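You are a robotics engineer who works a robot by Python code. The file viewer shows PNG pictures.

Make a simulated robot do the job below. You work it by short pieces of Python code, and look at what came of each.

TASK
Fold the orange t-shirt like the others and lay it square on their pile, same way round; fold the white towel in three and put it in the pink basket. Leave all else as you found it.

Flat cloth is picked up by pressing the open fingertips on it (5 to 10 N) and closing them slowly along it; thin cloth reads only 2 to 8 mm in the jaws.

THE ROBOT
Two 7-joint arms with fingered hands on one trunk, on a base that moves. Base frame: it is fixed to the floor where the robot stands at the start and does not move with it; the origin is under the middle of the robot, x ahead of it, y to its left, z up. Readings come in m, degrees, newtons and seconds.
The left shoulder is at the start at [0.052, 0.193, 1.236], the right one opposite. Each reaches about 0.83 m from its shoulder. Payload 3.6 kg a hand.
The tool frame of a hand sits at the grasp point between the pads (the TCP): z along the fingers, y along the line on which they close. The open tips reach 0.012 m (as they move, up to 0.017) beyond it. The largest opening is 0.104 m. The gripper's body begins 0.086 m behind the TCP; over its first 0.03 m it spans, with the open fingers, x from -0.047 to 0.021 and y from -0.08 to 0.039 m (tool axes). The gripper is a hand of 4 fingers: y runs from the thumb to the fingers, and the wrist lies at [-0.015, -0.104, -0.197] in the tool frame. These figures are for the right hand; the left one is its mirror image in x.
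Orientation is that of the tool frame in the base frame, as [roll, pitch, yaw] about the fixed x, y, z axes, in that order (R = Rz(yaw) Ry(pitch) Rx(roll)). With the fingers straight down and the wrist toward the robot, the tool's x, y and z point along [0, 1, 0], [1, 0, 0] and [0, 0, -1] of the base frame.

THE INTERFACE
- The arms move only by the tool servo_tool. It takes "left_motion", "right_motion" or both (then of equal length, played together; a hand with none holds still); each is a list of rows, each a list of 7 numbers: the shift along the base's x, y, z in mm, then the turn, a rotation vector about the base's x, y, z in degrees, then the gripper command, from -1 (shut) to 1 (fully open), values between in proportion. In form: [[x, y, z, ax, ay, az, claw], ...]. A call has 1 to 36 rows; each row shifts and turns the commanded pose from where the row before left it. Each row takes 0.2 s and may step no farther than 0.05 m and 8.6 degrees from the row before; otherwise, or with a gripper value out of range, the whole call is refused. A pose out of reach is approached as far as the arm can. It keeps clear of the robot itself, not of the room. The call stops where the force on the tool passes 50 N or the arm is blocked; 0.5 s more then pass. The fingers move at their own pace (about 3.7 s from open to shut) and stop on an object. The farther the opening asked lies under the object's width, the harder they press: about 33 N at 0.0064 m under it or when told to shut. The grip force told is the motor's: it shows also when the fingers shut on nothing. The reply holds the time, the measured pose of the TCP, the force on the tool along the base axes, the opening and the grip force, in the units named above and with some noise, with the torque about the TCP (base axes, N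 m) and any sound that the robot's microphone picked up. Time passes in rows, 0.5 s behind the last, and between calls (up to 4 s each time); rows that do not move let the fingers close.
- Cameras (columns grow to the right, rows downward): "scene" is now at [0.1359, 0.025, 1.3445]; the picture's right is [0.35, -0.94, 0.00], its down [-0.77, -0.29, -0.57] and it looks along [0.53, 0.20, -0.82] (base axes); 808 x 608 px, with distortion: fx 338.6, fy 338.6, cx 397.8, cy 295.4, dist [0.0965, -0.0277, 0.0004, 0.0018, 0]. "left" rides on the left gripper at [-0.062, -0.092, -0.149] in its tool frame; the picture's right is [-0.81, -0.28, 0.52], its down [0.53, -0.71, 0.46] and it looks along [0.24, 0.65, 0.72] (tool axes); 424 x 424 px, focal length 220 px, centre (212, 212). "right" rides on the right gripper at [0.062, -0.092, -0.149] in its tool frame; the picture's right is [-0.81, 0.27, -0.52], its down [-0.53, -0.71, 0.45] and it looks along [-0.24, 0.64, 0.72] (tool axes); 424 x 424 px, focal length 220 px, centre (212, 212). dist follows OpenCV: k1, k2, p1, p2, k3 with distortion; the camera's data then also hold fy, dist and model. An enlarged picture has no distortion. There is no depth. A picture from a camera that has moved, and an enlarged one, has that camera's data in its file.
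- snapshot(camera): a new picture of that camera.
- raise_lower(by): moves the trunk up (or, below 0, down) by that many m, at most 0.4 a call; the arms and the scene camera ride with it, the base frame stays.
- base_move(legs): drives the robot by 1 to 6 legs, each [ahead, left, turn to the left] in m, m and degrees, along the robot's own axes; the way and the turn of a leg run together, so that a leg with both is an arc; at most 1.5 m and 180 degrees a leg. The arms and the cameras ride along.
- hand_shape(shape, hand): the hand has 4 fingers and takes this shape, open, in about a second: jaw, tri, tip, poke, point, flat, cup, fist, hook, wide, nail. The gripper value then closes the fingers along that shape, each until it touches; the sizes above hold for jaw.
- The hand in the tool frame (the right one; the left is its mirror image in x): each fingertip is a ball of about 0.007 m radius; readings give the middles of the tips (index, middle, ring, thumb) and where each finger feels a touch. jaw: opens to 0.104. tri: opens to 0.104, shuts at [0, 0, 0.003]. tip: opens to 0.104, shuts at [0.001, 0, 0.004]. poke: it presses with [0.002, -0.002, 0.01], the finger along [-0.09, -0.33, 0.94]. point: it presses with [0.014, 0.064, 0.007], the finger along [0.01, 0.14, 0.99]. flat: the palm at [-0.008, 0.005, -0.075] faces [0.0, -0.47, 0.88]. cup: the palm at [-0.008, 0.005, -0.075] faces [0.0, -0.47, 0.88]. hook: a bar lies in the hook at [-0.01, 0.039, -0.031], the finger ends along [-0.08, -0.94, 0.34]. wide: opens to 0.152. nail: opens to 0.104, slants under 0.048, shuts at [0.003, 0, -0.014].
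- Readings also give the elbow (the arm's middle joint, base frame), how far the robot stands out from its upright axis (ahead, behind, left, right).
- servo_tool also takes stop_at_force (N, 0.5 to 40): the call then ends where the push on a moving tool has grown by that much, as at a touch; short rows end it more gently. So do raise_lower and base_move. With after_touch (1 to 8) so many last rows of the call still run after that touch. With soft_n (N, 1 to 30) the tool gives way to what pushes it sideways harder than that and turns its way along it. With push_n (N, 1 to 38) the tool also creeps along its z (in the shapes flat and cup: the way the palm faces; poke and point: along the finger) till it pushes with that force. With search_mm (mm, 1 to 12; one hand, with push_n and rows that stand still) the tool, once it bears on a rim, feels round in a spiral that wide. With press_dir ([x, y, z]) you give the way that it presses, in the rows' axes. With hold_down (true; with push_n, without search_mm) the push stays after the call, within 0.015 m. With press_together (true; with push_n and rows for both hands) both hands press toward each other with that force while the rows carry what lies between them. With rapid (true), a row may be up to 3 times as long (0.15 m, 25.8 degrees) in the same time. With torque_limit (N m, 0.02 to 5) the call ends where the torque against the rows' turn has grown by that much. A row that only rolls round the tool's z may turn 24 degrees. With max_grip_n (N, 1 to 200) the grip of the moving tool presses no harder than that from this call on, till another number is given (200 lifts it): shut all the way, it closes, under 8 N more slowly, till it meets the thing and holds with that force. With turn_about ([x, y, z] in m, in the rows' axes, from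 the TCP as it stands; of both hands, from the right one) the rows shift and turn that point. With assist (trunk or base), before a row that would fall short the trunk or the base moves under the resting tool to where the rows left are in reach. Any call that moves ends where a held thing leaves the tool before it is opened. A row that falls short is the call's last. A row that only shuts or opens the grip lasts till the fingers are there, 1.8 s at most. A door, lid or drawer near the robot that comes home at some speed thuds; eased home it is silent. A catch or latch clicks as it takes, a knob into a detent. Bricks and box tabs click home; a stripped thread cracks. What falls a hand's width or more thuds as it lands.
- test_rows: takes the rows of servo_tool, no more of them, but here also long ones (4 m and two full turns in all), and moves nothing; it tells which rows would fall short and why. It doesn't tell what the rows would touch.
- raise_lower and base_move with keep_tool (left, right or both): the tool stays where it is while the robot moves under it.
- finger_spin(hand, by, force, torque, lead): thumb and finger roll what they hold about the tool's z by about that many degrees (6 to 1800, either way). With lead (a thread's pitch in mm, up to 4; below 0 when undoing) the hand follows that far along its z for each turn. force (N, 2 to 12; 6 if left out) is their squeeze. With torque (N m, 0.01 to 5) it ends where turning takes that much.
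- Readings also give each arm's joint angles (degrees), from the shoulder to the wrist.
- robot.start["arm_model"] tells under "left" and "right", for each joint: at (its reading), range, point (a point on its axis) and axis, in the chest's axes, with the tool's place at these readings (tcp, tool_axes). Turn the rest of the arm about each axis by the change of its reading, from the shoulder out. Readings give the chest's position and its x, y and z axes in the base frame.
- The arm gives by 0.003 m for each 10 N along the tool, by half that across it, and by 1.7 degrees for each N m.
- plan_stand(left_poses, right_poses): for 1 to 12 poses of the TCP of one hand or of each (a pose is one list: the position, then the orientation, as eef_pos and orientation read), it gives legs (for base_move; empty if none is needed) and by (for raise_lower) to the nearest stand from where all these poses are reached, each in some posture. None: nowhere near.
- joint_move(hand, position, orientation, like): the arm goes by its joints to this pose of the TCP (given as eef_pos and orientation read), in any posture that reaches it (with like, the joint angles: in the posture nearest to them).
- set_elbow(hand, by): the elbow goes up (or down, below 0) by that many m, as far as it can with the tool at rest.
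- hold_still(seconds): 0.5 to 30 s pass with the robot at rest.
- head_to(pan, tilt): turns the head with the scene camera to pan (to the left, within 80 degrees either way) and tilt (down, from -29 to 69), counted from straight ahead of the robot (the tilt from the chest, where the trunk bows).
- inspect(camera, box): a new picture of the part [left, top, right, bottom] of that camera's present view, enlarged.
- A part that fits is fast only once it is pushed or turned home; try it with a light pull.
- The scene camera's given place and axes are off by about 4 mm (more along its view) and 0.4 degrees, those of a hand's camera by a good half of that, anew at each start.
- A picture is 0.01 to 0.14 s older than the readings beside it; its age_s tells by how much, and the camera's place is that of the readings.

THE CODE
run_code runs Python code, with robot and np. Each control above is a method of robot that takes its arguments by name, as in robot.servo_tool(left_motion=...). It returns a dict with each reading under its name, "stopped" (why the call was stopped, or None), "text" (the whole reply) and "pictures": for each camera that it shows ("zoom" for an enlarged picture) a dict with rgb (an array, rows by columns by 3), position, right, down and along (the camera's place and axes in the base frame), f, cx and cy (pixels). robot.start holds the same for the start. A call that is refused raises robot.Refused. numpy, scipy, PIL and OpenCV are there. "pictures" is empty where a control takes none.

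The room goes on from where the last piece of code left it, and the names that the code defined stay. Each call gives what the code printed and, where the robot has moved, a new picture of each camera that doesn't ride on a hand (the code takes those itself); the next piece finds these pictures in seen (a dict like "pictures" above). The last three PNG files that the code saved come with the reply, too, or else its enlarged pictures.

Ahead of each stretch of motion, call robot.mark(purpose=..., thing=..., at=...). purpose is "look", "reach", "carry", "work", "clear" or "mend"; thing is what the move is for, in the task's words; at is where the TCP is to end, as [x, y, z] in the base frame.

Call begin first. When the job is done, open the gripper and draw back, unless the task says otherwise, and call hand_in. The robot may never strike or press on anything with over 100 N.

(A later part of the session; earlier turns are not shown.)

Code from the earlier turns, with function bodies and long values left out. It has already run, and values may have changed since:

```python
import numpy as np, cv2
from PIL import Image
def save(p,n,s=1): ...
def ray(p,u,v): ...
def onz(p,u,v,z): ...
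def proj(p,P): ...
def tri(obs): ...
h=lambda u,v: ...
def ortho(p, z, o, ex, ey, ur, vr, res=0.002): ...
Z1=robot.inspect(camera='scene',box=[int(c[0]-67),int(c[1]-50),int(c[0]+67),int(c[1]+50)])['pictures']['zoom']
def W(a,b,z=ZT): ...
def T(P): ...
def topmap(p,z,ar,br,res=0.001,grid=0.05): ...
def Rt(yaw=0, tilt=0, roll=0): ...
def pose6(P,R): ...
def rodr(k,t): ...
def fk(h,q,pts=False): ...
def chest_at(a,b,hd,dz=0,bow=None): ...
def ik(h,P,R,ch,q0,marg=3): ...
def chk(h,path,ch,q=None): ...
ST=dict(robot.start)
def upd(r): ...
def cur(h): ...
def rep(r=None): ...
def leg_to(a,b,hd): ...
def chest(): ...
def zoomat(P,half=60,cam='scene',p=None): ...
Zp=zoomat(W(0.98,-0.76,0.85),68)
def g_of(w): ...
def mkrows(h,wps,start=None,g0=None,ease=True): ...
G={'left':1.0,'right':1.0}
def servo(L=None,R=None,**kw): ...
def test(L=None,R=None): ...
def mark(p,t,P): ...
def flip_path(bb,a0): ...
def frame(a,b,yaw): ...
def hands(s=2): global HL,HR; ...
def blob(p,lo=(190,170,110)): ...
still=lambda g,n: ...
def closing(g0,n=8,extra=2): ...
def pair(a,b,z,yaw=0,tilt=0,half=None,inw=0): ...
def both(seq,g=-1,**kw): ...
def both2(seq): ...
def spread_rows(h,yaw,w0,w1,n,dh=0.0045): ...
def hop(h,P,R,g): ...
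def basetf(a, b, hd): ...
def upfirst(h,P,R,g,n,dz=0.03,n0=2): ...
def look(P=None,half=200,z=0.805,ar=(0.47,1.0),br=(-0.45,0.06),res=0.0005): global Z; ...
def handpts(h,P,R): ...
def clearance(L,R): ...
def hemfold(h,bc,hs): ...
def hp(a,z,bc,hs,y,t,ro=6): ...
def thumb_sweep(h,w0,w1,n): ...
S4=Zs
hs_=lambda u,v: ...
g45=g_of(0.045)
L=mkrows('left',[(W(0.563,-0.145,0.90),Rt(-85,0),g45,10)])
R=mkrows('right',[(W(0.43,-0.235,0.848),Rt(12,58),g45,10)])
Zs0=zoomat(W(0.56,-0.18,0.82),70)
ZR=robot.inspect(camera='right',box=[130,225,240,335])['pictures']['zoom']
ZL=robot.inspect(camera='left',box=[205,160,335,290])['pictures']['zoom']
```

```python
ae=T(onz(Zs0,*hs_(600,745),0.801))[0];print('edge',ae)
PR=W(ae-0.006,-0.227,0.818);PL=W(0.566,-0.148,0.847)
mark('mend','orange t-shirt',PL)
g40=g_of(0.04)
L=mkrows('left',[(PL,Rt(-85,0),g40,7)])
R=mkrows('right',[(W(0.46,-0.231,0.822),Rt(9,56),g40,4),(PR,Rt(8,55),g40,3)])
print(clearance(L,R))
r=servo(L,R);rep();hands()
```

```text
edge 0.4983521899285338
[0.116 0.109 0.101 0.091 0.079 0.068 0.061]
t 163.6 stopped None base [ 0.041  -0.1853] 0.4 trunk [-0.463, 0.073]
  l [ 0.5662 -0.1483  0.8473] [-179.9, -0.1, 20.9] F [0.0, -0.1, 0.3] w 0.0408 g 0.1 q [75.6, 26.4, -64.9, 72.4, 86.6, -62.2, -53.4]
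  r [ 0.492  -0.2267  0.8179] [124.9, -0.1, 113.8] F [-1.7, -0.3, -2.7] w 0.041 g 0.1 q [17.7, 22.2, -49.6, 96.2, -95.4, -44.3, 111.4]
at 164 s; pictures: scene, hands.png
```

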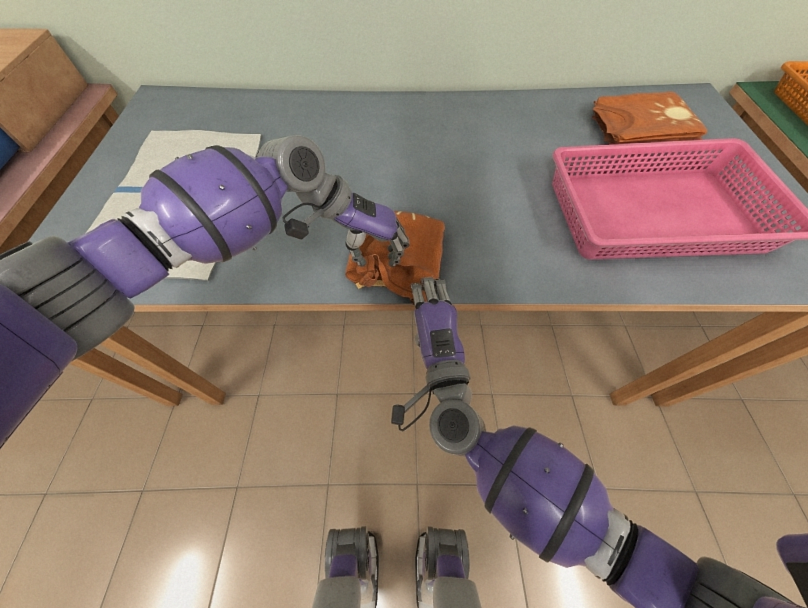

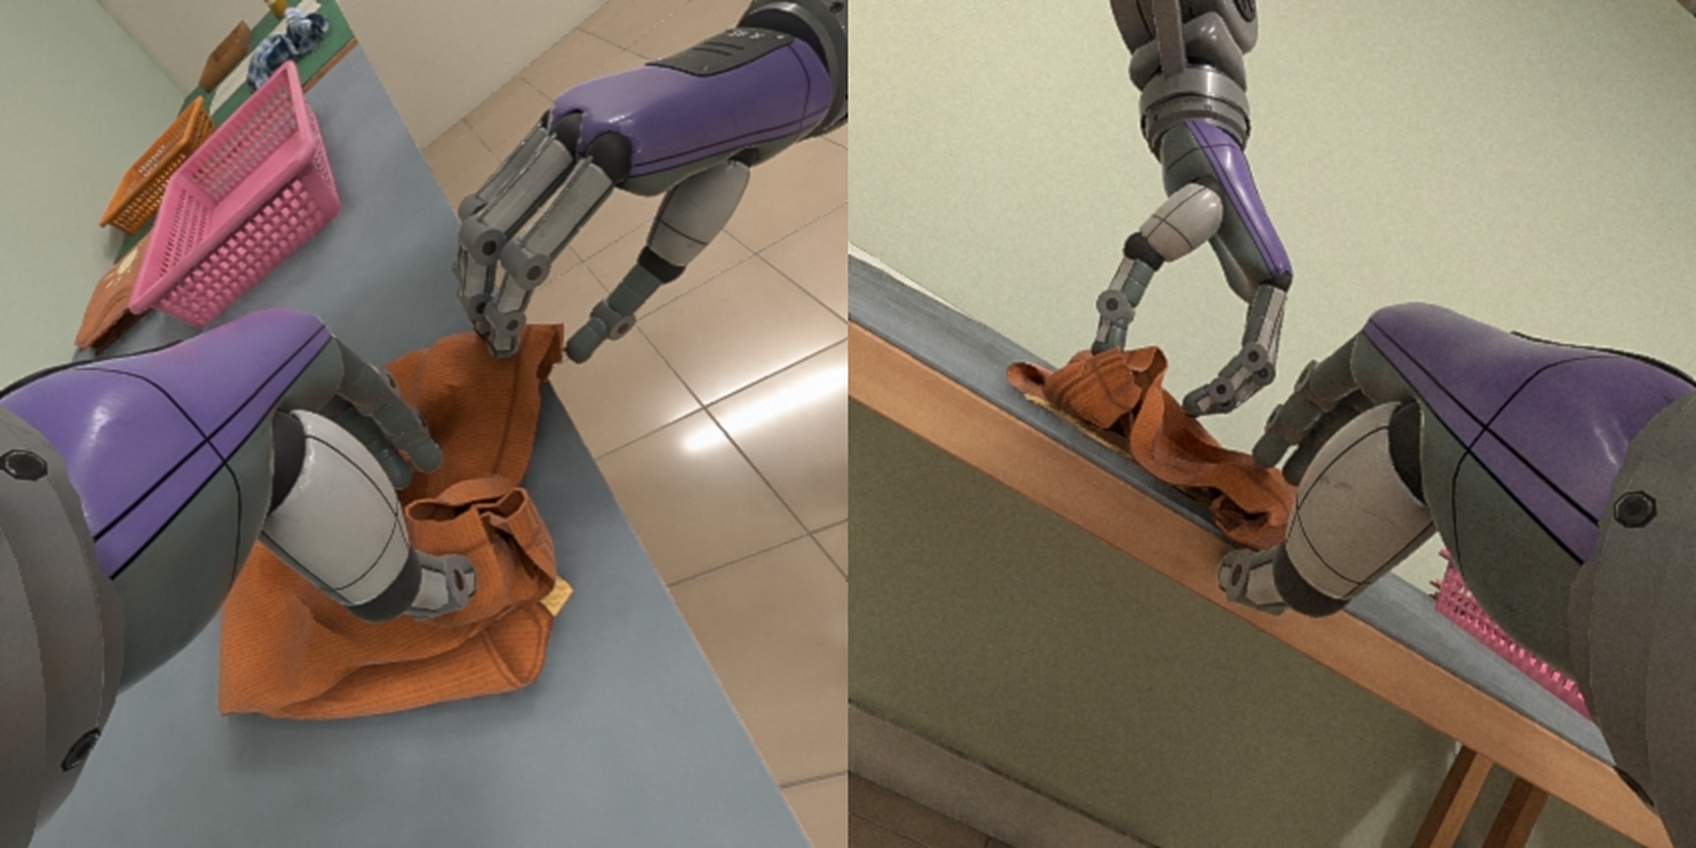

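```python
p=robot.snapshot(camera='right')['pictures']['right'];assert np.linalg.norm(np.array(p['position'])-np.array(HR['position']))<0.003 and G['right']==g40
mark('mend','orange t-shirt',W(0.497,-0.227,0.824))
R=mkrows('right',[(W(0.498,-0.227,0.817),Rt(8,55),g40,2),(W(0.497,-0.227,0.823),Rt(8,55),g_of(0.018),4),(W(0.497,-0.227,0.824),Rt(8,55),-1,4)],ease=False)+still(-1,1)
L=still(g40,2)+closing(g40,8,1)
r=servo(L,R);rep();hands();print(ST['left_fingertips'],ST['right_fingertips'])
```

```text
t 167.4 stopped None base [ 0.041  -0.1853] 0.4 trunk [-0.463, 0.073]
  l [ 0.5656 -0.1481  0.8471] [-179.9, -0.1, 21.0] F [0.4, -0.1, 0.3] w 0.0052 g 33.3 q [75.5, 26.5, -64.9, 72.6, 86.5, -62.2, -53.3]
  r [ 0.497  -0.2268  0.8237] [124.9, -0.2, 113.8] F [-1.5, -0.3, -3.4] w 0.004 g 33.0 q [18.0, 22.1, -49.0, 97.0, -94.2, -43.5, 110.0]
[[-0.0053, 0.0099, 0.0038], [0.011, 0.0069, 0.0025], [0.0277, 0.0053, -0.0004], [-0.0006, -0.0011, -0.0004]] [[0.0054, 0.0103, 0.0048], [-0.0115, 0.0089, 0.0035], [-0.0269, 0.0051, 0.0004], [0.002, -0.0039, 0.0005]]
at 168 s; pictures: scene, hands.png
```

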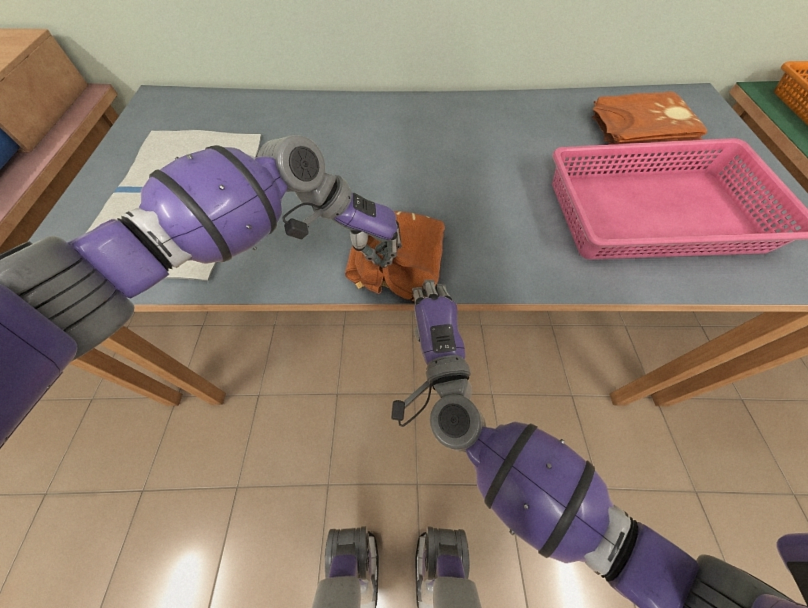

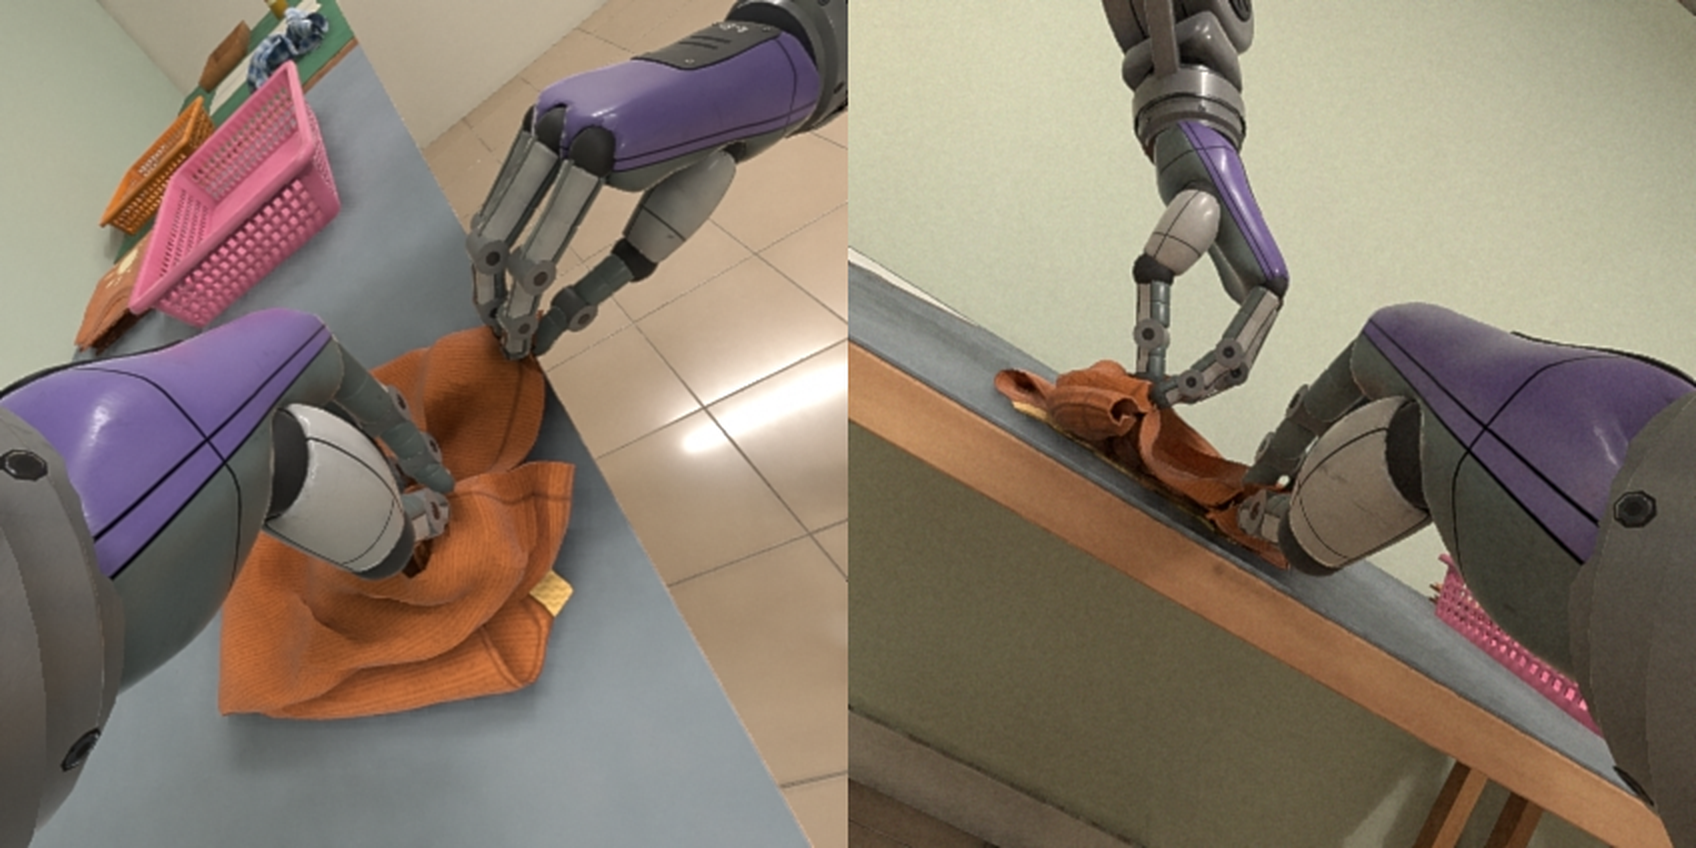

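```python
mark('mend','orange t-shirt',W(0.745,-0.13,0.995))
L=mkrows('left',[(W(0.59,-0.125,0.915),Rt(-62,12),-1,5),(W(0.665,-0.122,0.978),Rt(-40,18),-1,5),(W(0.752,-0.131,0.997),Rt(-30,16),-1,5)])
R=mkrows('right',[(W(0.555,-0.235,0.905),Rt(10,44),-1,5),(W(0.648,-0.244,0.975),Rt(14,30),-1,5),(W(0.738,-0.255,0.997),Rt(17,16),-1,5)])
print(clearance(L,R));test(L,R)
r=servo(L,R);rep();hands()
Zs=zoomat(W(0.66,-0.18,0.87),115);save(Zs,'b.png',1.5)
Image.fromarray(topmap(Zs,0.808,(0.44,0.82),(-0.38,0.02),0.0005)).save('map.png')
```

```text
[0.056 0.056 0.058 0.06  0.062 0.064 0.065 0.067 0.068 0.069 0.069 0.068
 0.068 0.067 0.067]
every row is in reach
left fingertips at the last pose, as now bent (base frame): [[0.769, 0.071, 0.996], [0.768, 0.089, 0.996], [0.77, 0.106, 0.998], [0.759, 0.079, 0.998]]
right fingertips at the last pose, as now bent (base frame): [[0.787, -0.033, 0.997], [0.793, -0.049, 0.997], [0.798, -0.064, 0.999], [0.775, -0.044, 0.995]]
t 171.2 stopped None base [ 0.041  -0.1853] 0.4 trunk [-0.463, 0.073]
  l [ 0.7525 -0.1311  0.997 ] [164.0, 0.1, 75.7] F [0.1, -0.4, -0.2] w 0.0005 g 33.3 q [86.2, 20.4, -54.8, 63.3, 54.9, -47.2, 2.7]
  r [ 0.7384 -0.2549  0.9977] [164.3, -0.1, 123.4] F [-1.0, -0.2, -0.7] w 0.0019 g 32.7 q [80.5, 21.2, -49.8, 74.8, 34.0, -56.4, 24.1]
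at 173 s; pictures: scene, hands.png, b.png, map.png
```

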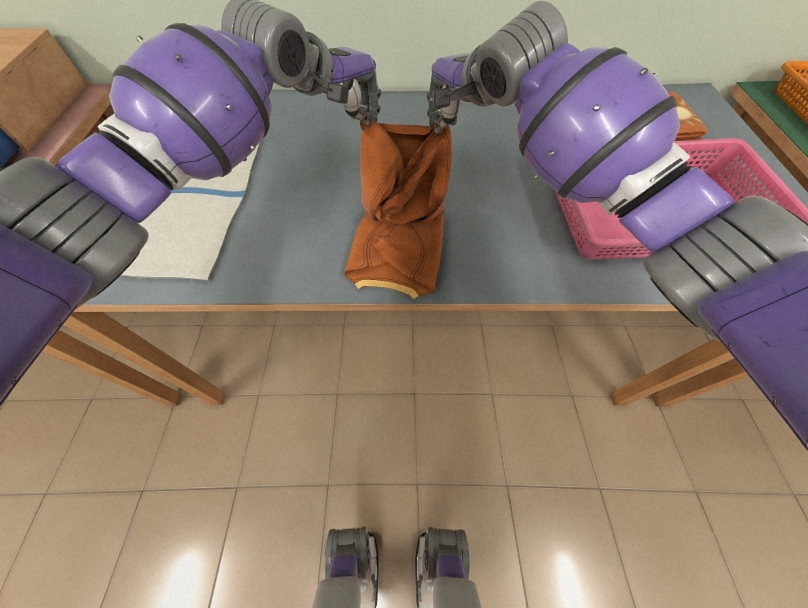

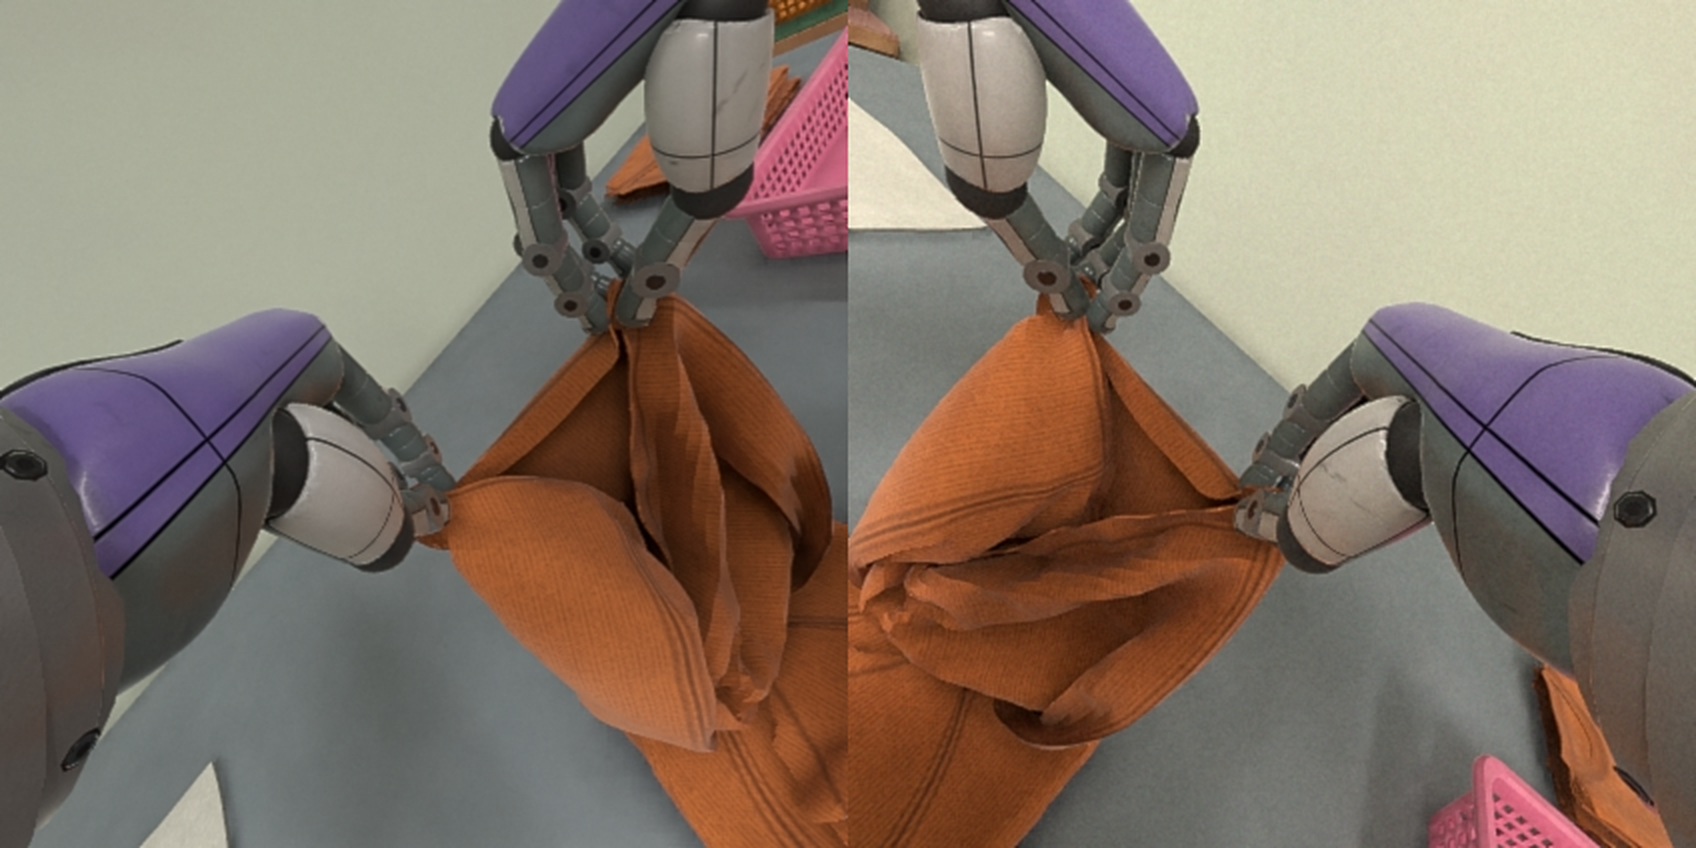

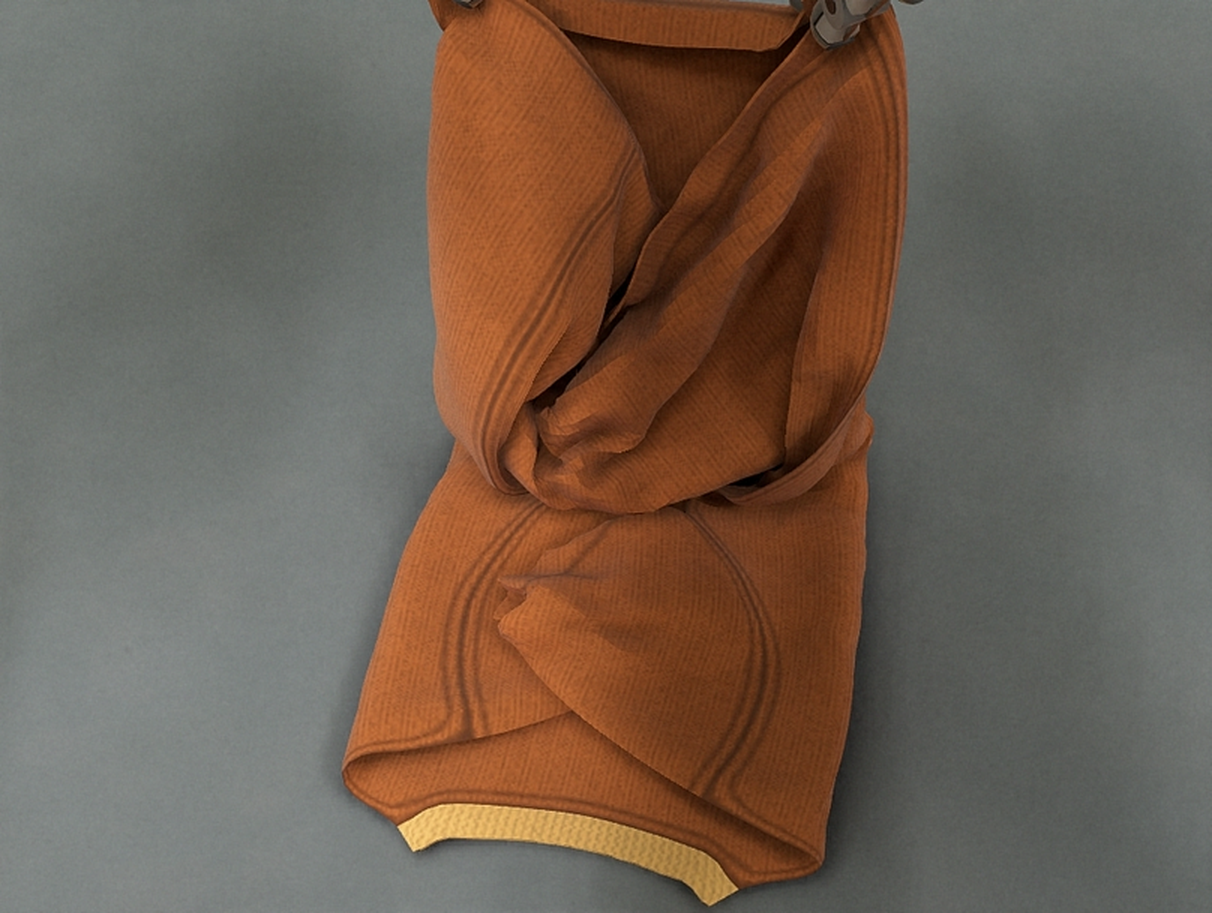

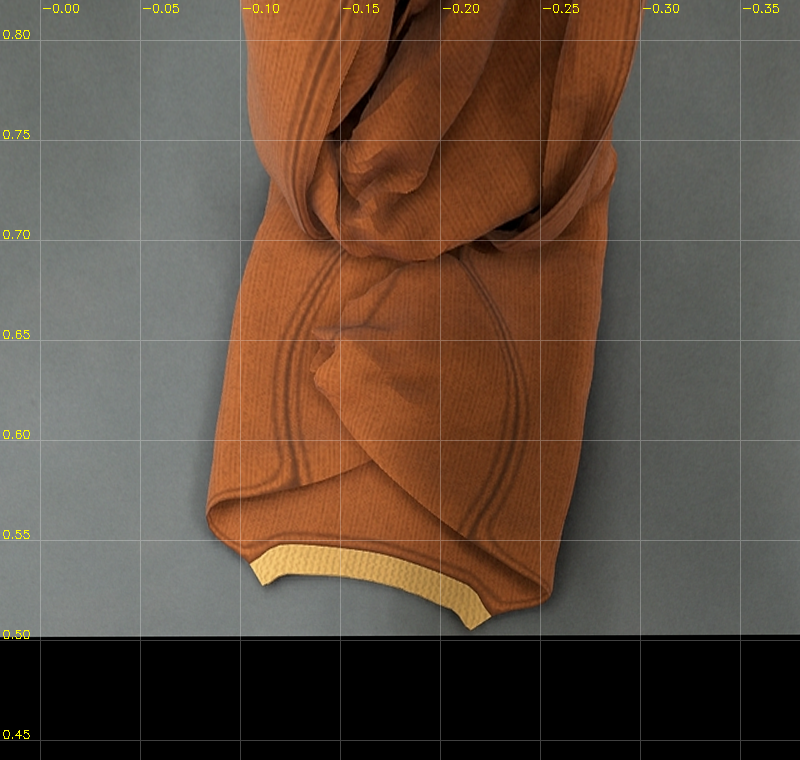

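```python
FX=frame(0.517,-0.164,-9.5)
def hq(S,z,hs,y,t):
    return (FX(S,hs,z),Rt(-9.5-y,t)),(FX(S,-hs,z),Rt(-9.5+y,t))
mark('work','orange t-shirt',FX(0.03,0.062,0.855))
L,R=both([(hq(0.15,0.98,0.062,21,28),4),(hq(0.078,0.928,0.062,18,42),5),(hq(0.03,0.858,0.062,17,54),6)])
print(clearance(L,R));test(L,R)
r=servo(L,R);rep();hands()
Zs=zoomat(W(0.62,-0.18,0.83),100);save(Zs,'b.png',1.5)
Image.fromarray(topmap(Zs,0.82,(0.44,0.82),(-0.38,0.02),0.0005)).save('map.png')
```

```text
[0.068 0.069 0.071 0.073 0.072 0.071 0.069 0.068 0.066 0.066 0.066 0.065
 0.065 0.064 0.064]
every row is in reach
left fingertips at the last pose, as now bent (base frame): [[0.574, 0.041, 0.864], [0.571, 0.06, 0.86], [0.571, 0.076, 0.859], [0.565, 0.048, 0.859]]
right fingertips at the last pose, as now bent (base frame): [[0.584, -0.066, 0.863], [0.589, -0.08, 0.862], [0.59, -0.099, 0.86], [0.575, -0.073, 0.853]]
t 176.0 stopped None base [ 0.041  -0.1853] 0.4 trunk [-0.463, 0.073]
  l [ 0.556  -0.1079  0.8574] [125.8, 0.1, 79.2] F [0.4, -0.4, 0.4] w 0.0004 g 33.1 q [17.9, 21.6, -22.7, 96.7, -8.4, 7.0, 26.9]
  r [ 0.5354 -0.2301  0.8576] [125.8, -0.1, 112.9] F [-1.7, -0.3, -3.3] w 0.0016 g 32.6 q [23.2, 22.3, -47.6, 100.7, -80.9, -41.8, 98.7]
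at 176 s; pictures: scene, hands.png, b.png, map.png
```

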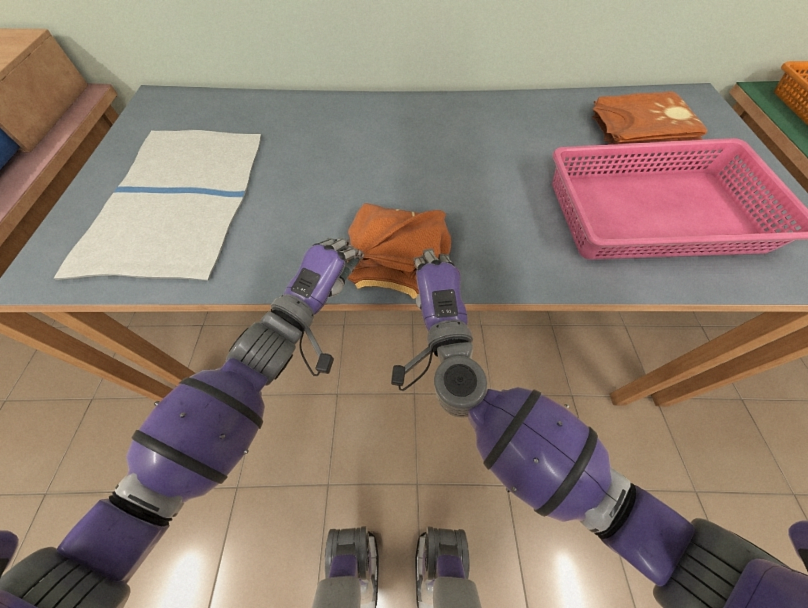

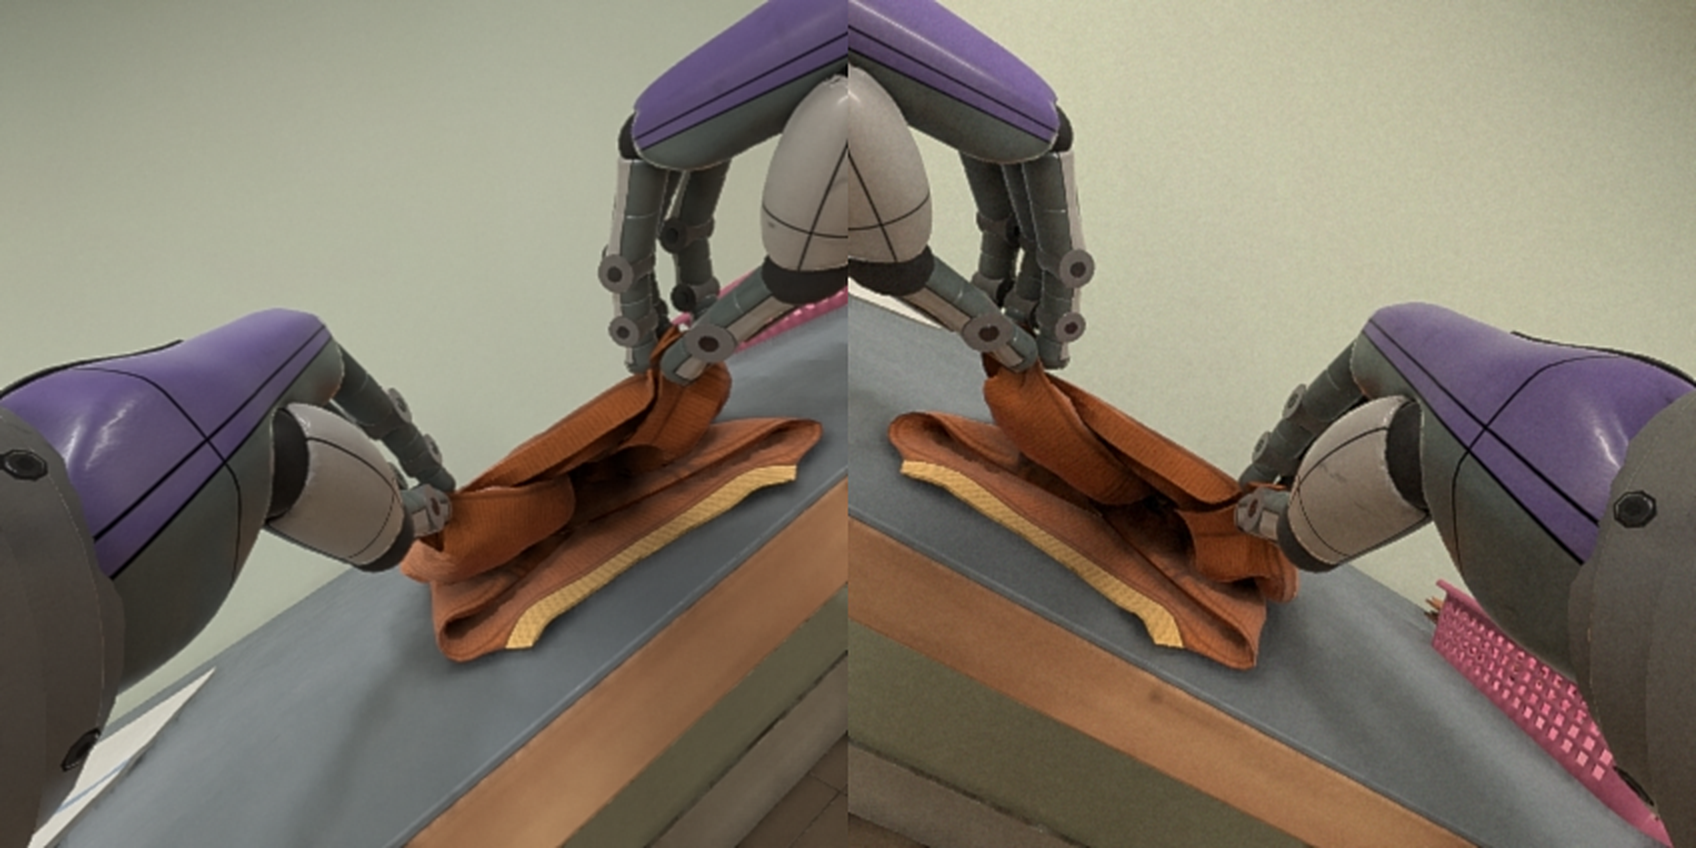

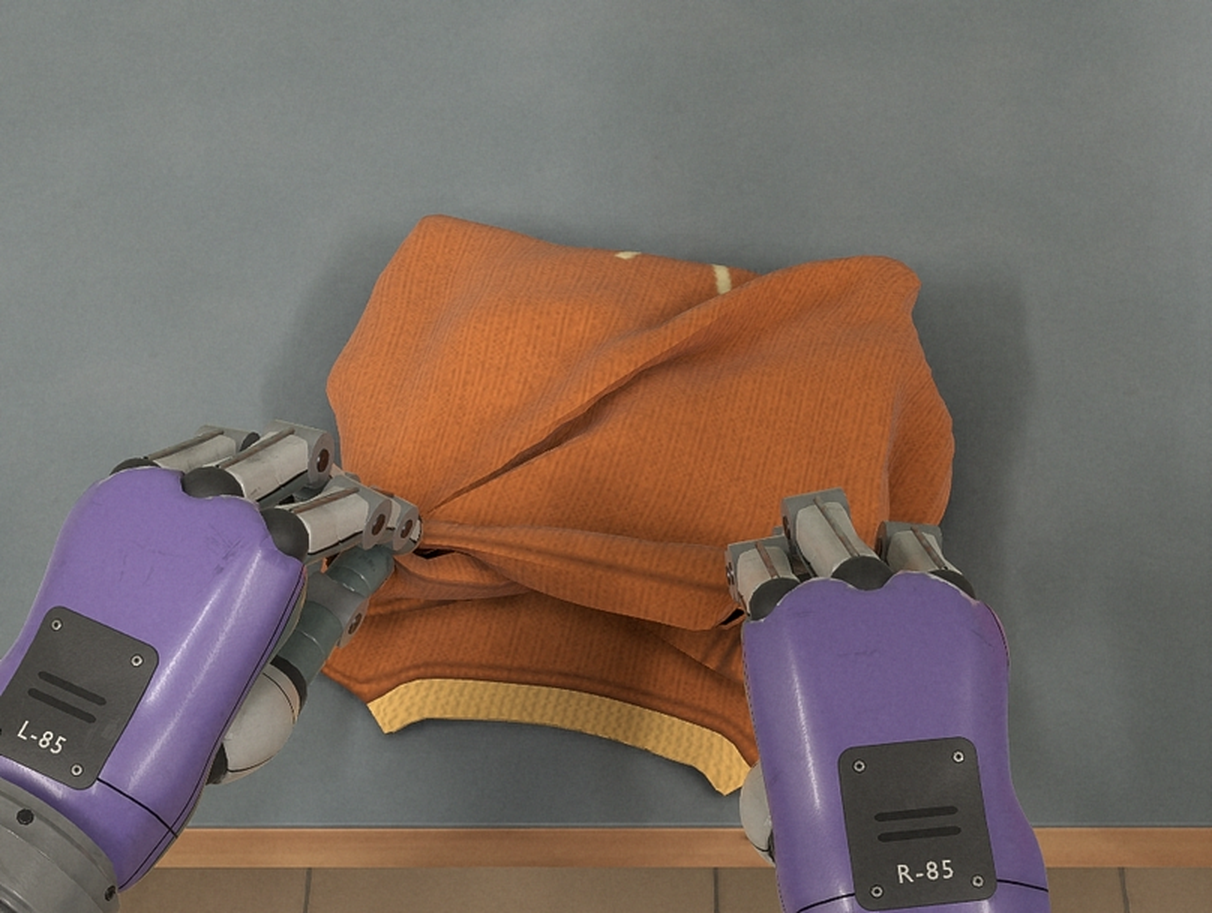

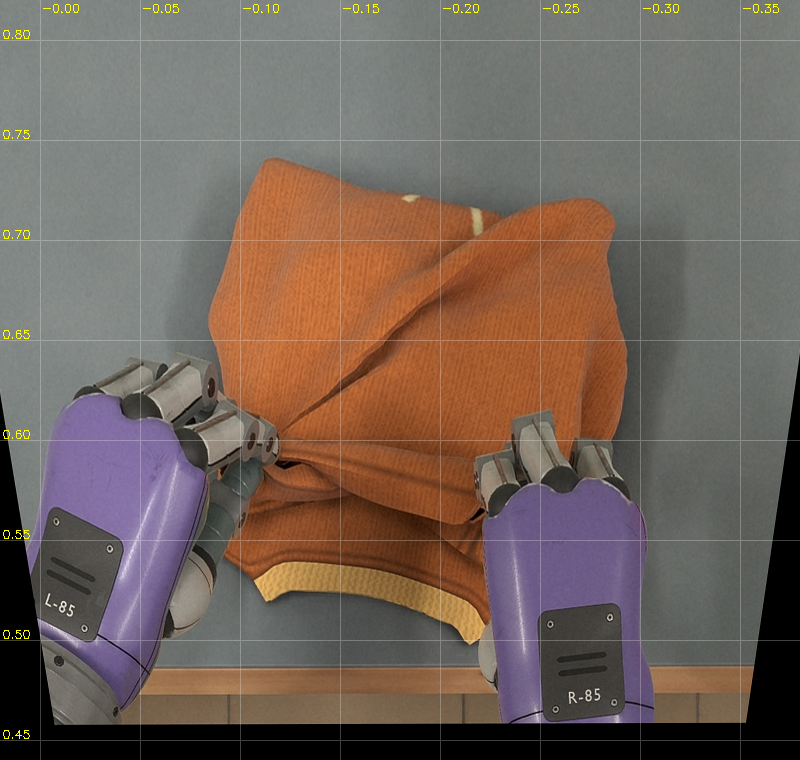

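```python
mark('clear','orange t-shirt',FX(-0.02,0.07,0.91))
g26=g_of(0.026)
L,R=both2([(hq(0.027,0.846,0.064,17,54),-1,2),(hq(0.024,0.846,0.064,17,54),g26,5),(hq(-0.015,0.855,0.068,17,50),g26,3),(hq(-0.005,0.92,0.08,22,32),g_of(0.04),5)])
test(L,R)
r=servo(L,R);rep();hands()
Zs=zoomat(W(0.62,-0.18,0.83),100);save(Zs,'b.png',1.5)
Image.fromarray(topmap(Zs,0.82,(0.44,0.82),(-0.38,0.02),0.0005)).save('map.png')
```

```text
every row is in reach
left fingertips at the last pose, as now bent (base frame): [[0.539, 0.054, 0.922], [0.535, 0.073, 0.92], [0.538, 0.089, 0.921], [0.529, 0.061, 0.921]]
right fingertips at the last pose, as now bent (base frame): [[0.553, -0.086, 0.921], [0.558, -0.099, 0.921], [0.561, -0.12, 0.921], [0.543, -0.095, 0.917]]
t 180.3 stopped None base [ 0.041  -0.1853] 0.4 trunk [-0.463, 0.073]
  l [ 0.5257 -0.0844  0.9209] [147.9, 0.0, 74.6] F [0.1, -0.1, 0.3] w 0.0394 g 0.1 q [32.7, 48.3, -36.9, 121.6, 15.3, -30.9, 31.9]
  r [ 0.499  -0.2424  0.9201] [147.9, -0.1, 118.5] F [-1.2, -0.6, -1.5] w 0.0398 g 0.1 q [31.0, 33.7, -47.3, 129.1, -21.4, -59.8, 54.4]
at 180 s; pictures: scene, hands.png, b.png, map.png
```

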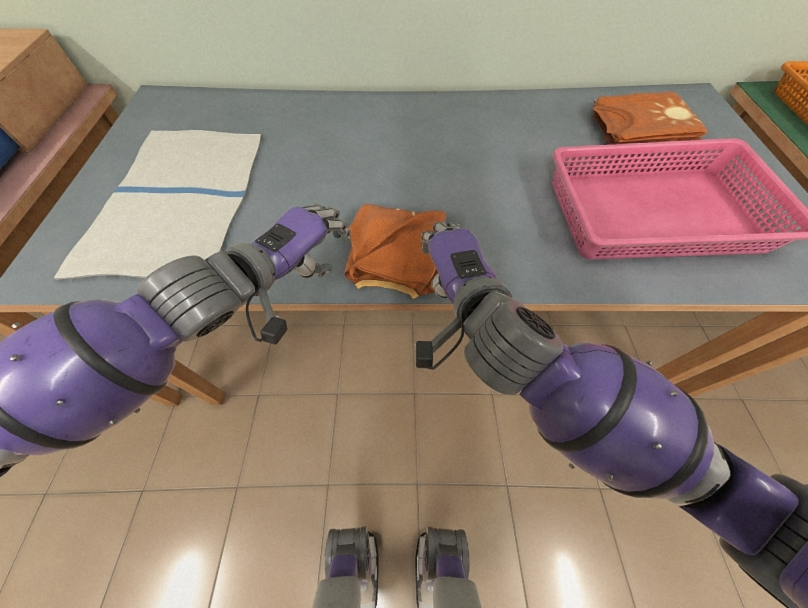

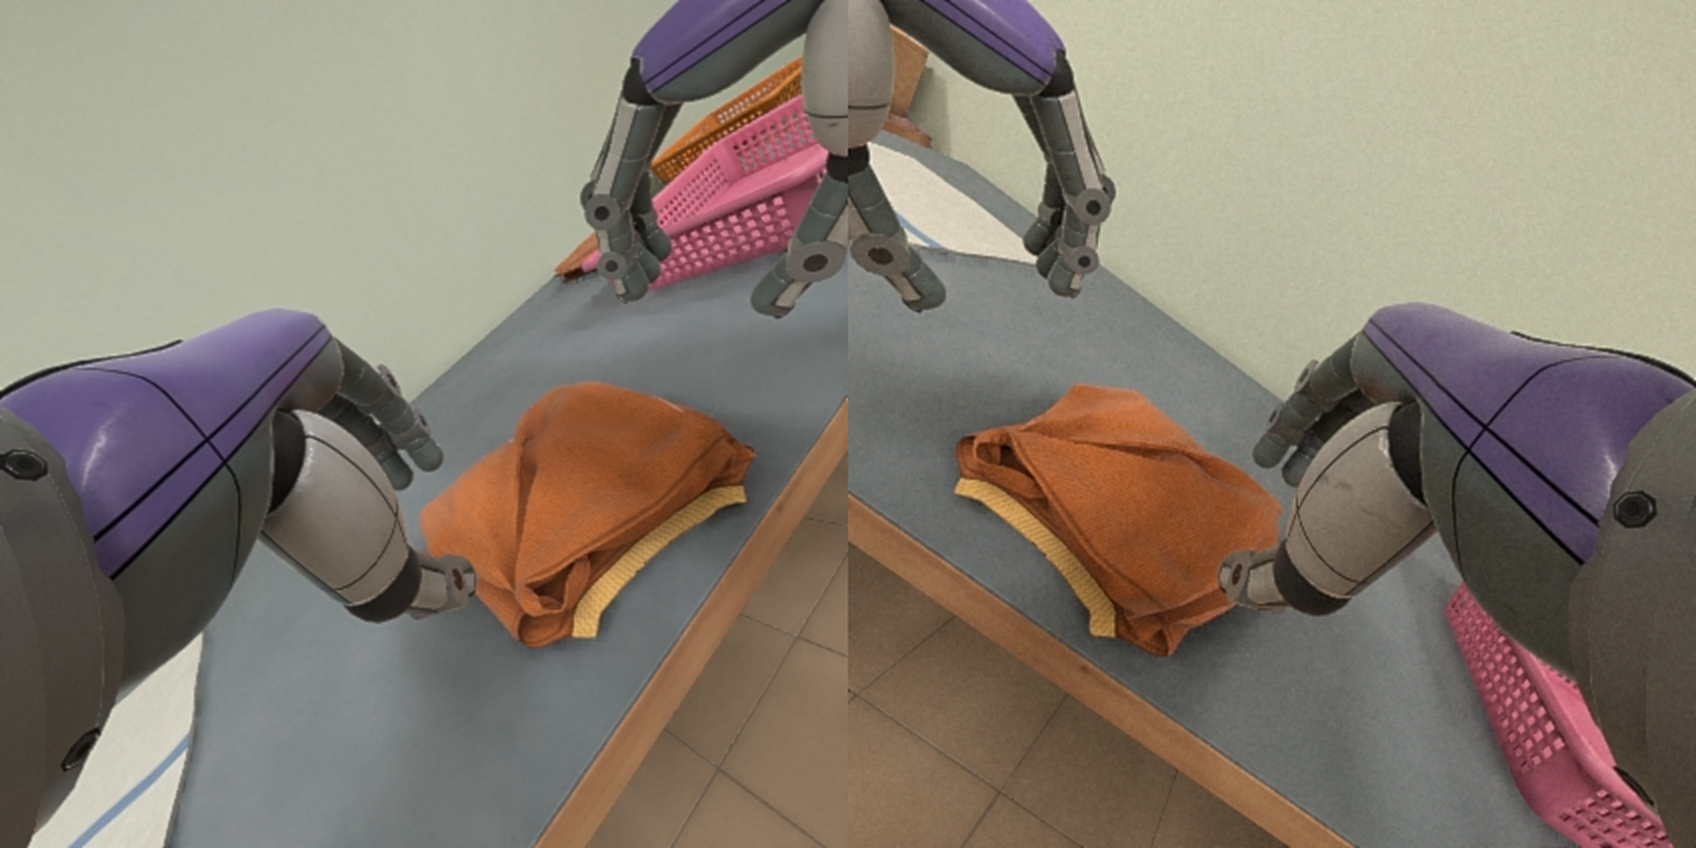

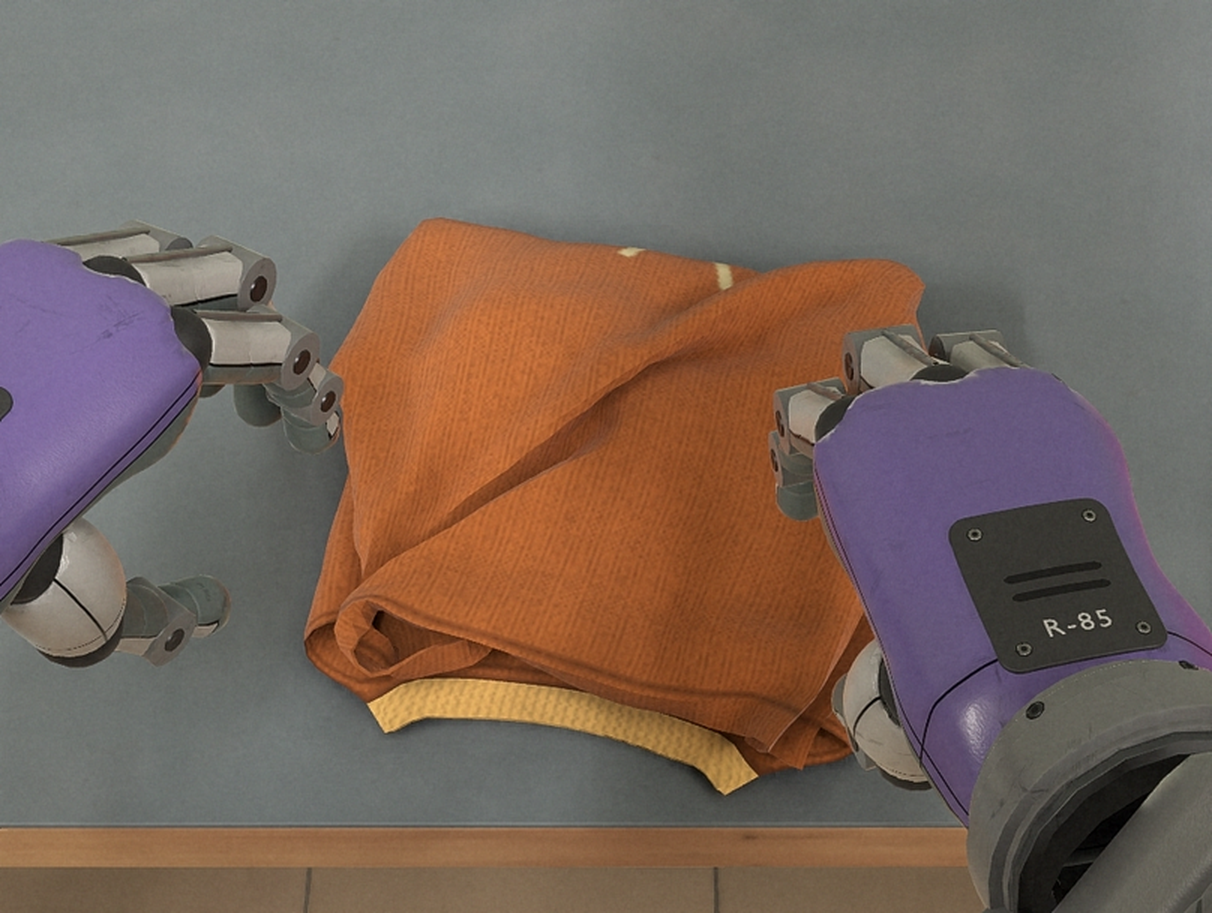

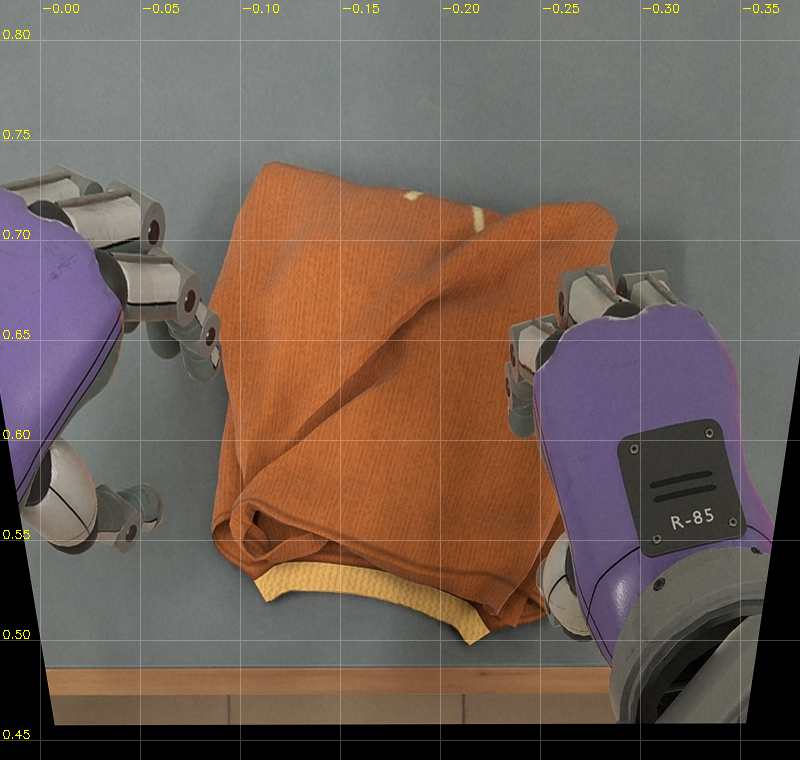

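```python
Zp3=zoomat(W(1.0,-0.78,0.84),68);save(Zp3,'a.png',1.5)
for n,a,b in [('tip near',(586,778),(485,746)),('tip far',(367,657),(325,508)),('sh near',(752,780),(682,824)),('sh far',(357,570),(378,397)),('sun',(935,523),(1185,583)),('hem near',(712,813),(622,848)),('hem far',(335,606),(333,430)),('low tip near',(596,841),(470,826)),('low tip far',(395,716),(332,585)),('fold far',(815,408),(1125,378)),('fold near',(1190,590),(1502,780))]:
    X,e=tri([(Z1,*h(*a)),(Zp,*h(*b))]);print(n,T(X),e)
print('shirt')
for n,obs in [('foldL',[(Zs,*hs_(428,218)),(HR,*h(1075-848,386)),(HL,*h(421,512))]),('foldR',[(Zs,*hs_(915,275)),(HL,*h(560,386))]),('pleat',[(Zs,*hs_(625,372)),(HL,*h(522,480)),(HR,*h(1175-848,456))]),('hemL',[(Zs,*hs_(372,600)),(HL,*h(533,580)),(HR,*h(1005-848,443))])]:
    X,e=tri(obs);print(n,T(X),e)
ZL=robot.inspect(camera='left',box=[195,160,395,360])['pictures']['zoom']
ZR=robot.inspect(camera='right',box=[40,160,240,360])['pictures']['zoom']
Image.fromarray(np.hstack([ZL['rgb'],ZR['rgb']])).resize((1696,848),Image.LANCZOS).save('b.png')
Image.fromarray(topmap(Zp3,0.845,(0.8,1.2),(-1.0,-0.5),0.0005)).save('c.png')
```

```text
tip near [ 0.9586 -0.6822  0.8324] [0.0009, 0.0009]
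tip far [ 1.0582 -0.6772  0.8316] [0.0013, 0.0013]
sh near [ 0.9153 -0.706   0.8424] [0.0005, 0.0005]
sh far [ 1.0923 -0.6973  0.8411] [0.0009, 0.0009]
sun [ 1.0142 -0.8569  0.84  ] [0.0007, 0.0007]
hem near [ 0.9306 -0.7048  0.8258] [0.0011, 0.0011]
hem far [ 1.0953 -0.6908  0.8303] [0.0009, 0.0009]
low tip near [ 0.9606 -0.6871  0.81  ] [0.0012, 0.0012]
low tip far [ 1.0565 -0.6848  0.8113] [0.001, 0.001]
fold far [ 1.0983 -0.8784  0.8436] [0.0003, 0.0003]
fold near [ 0.9454 -0.8982  0.8329] [0.0008, 0.0008]
shirt
foldL [ 0.6749 -0.1026  0.8503] [0.0278, 0.0319, 0.0045]
foldR [ 0.6902 -0.2821  0.8407] [0.0002, 0.0002]
pleat [ 0.6577 -0.182   0.8277] [0.0028, 0.0064, 0.0062]
hemL [ 0.557  -0.1082  0.8312] [0.0029, 0.002, 0.0041]
at 180 s; pictures: a.png, b.png, c.png
```

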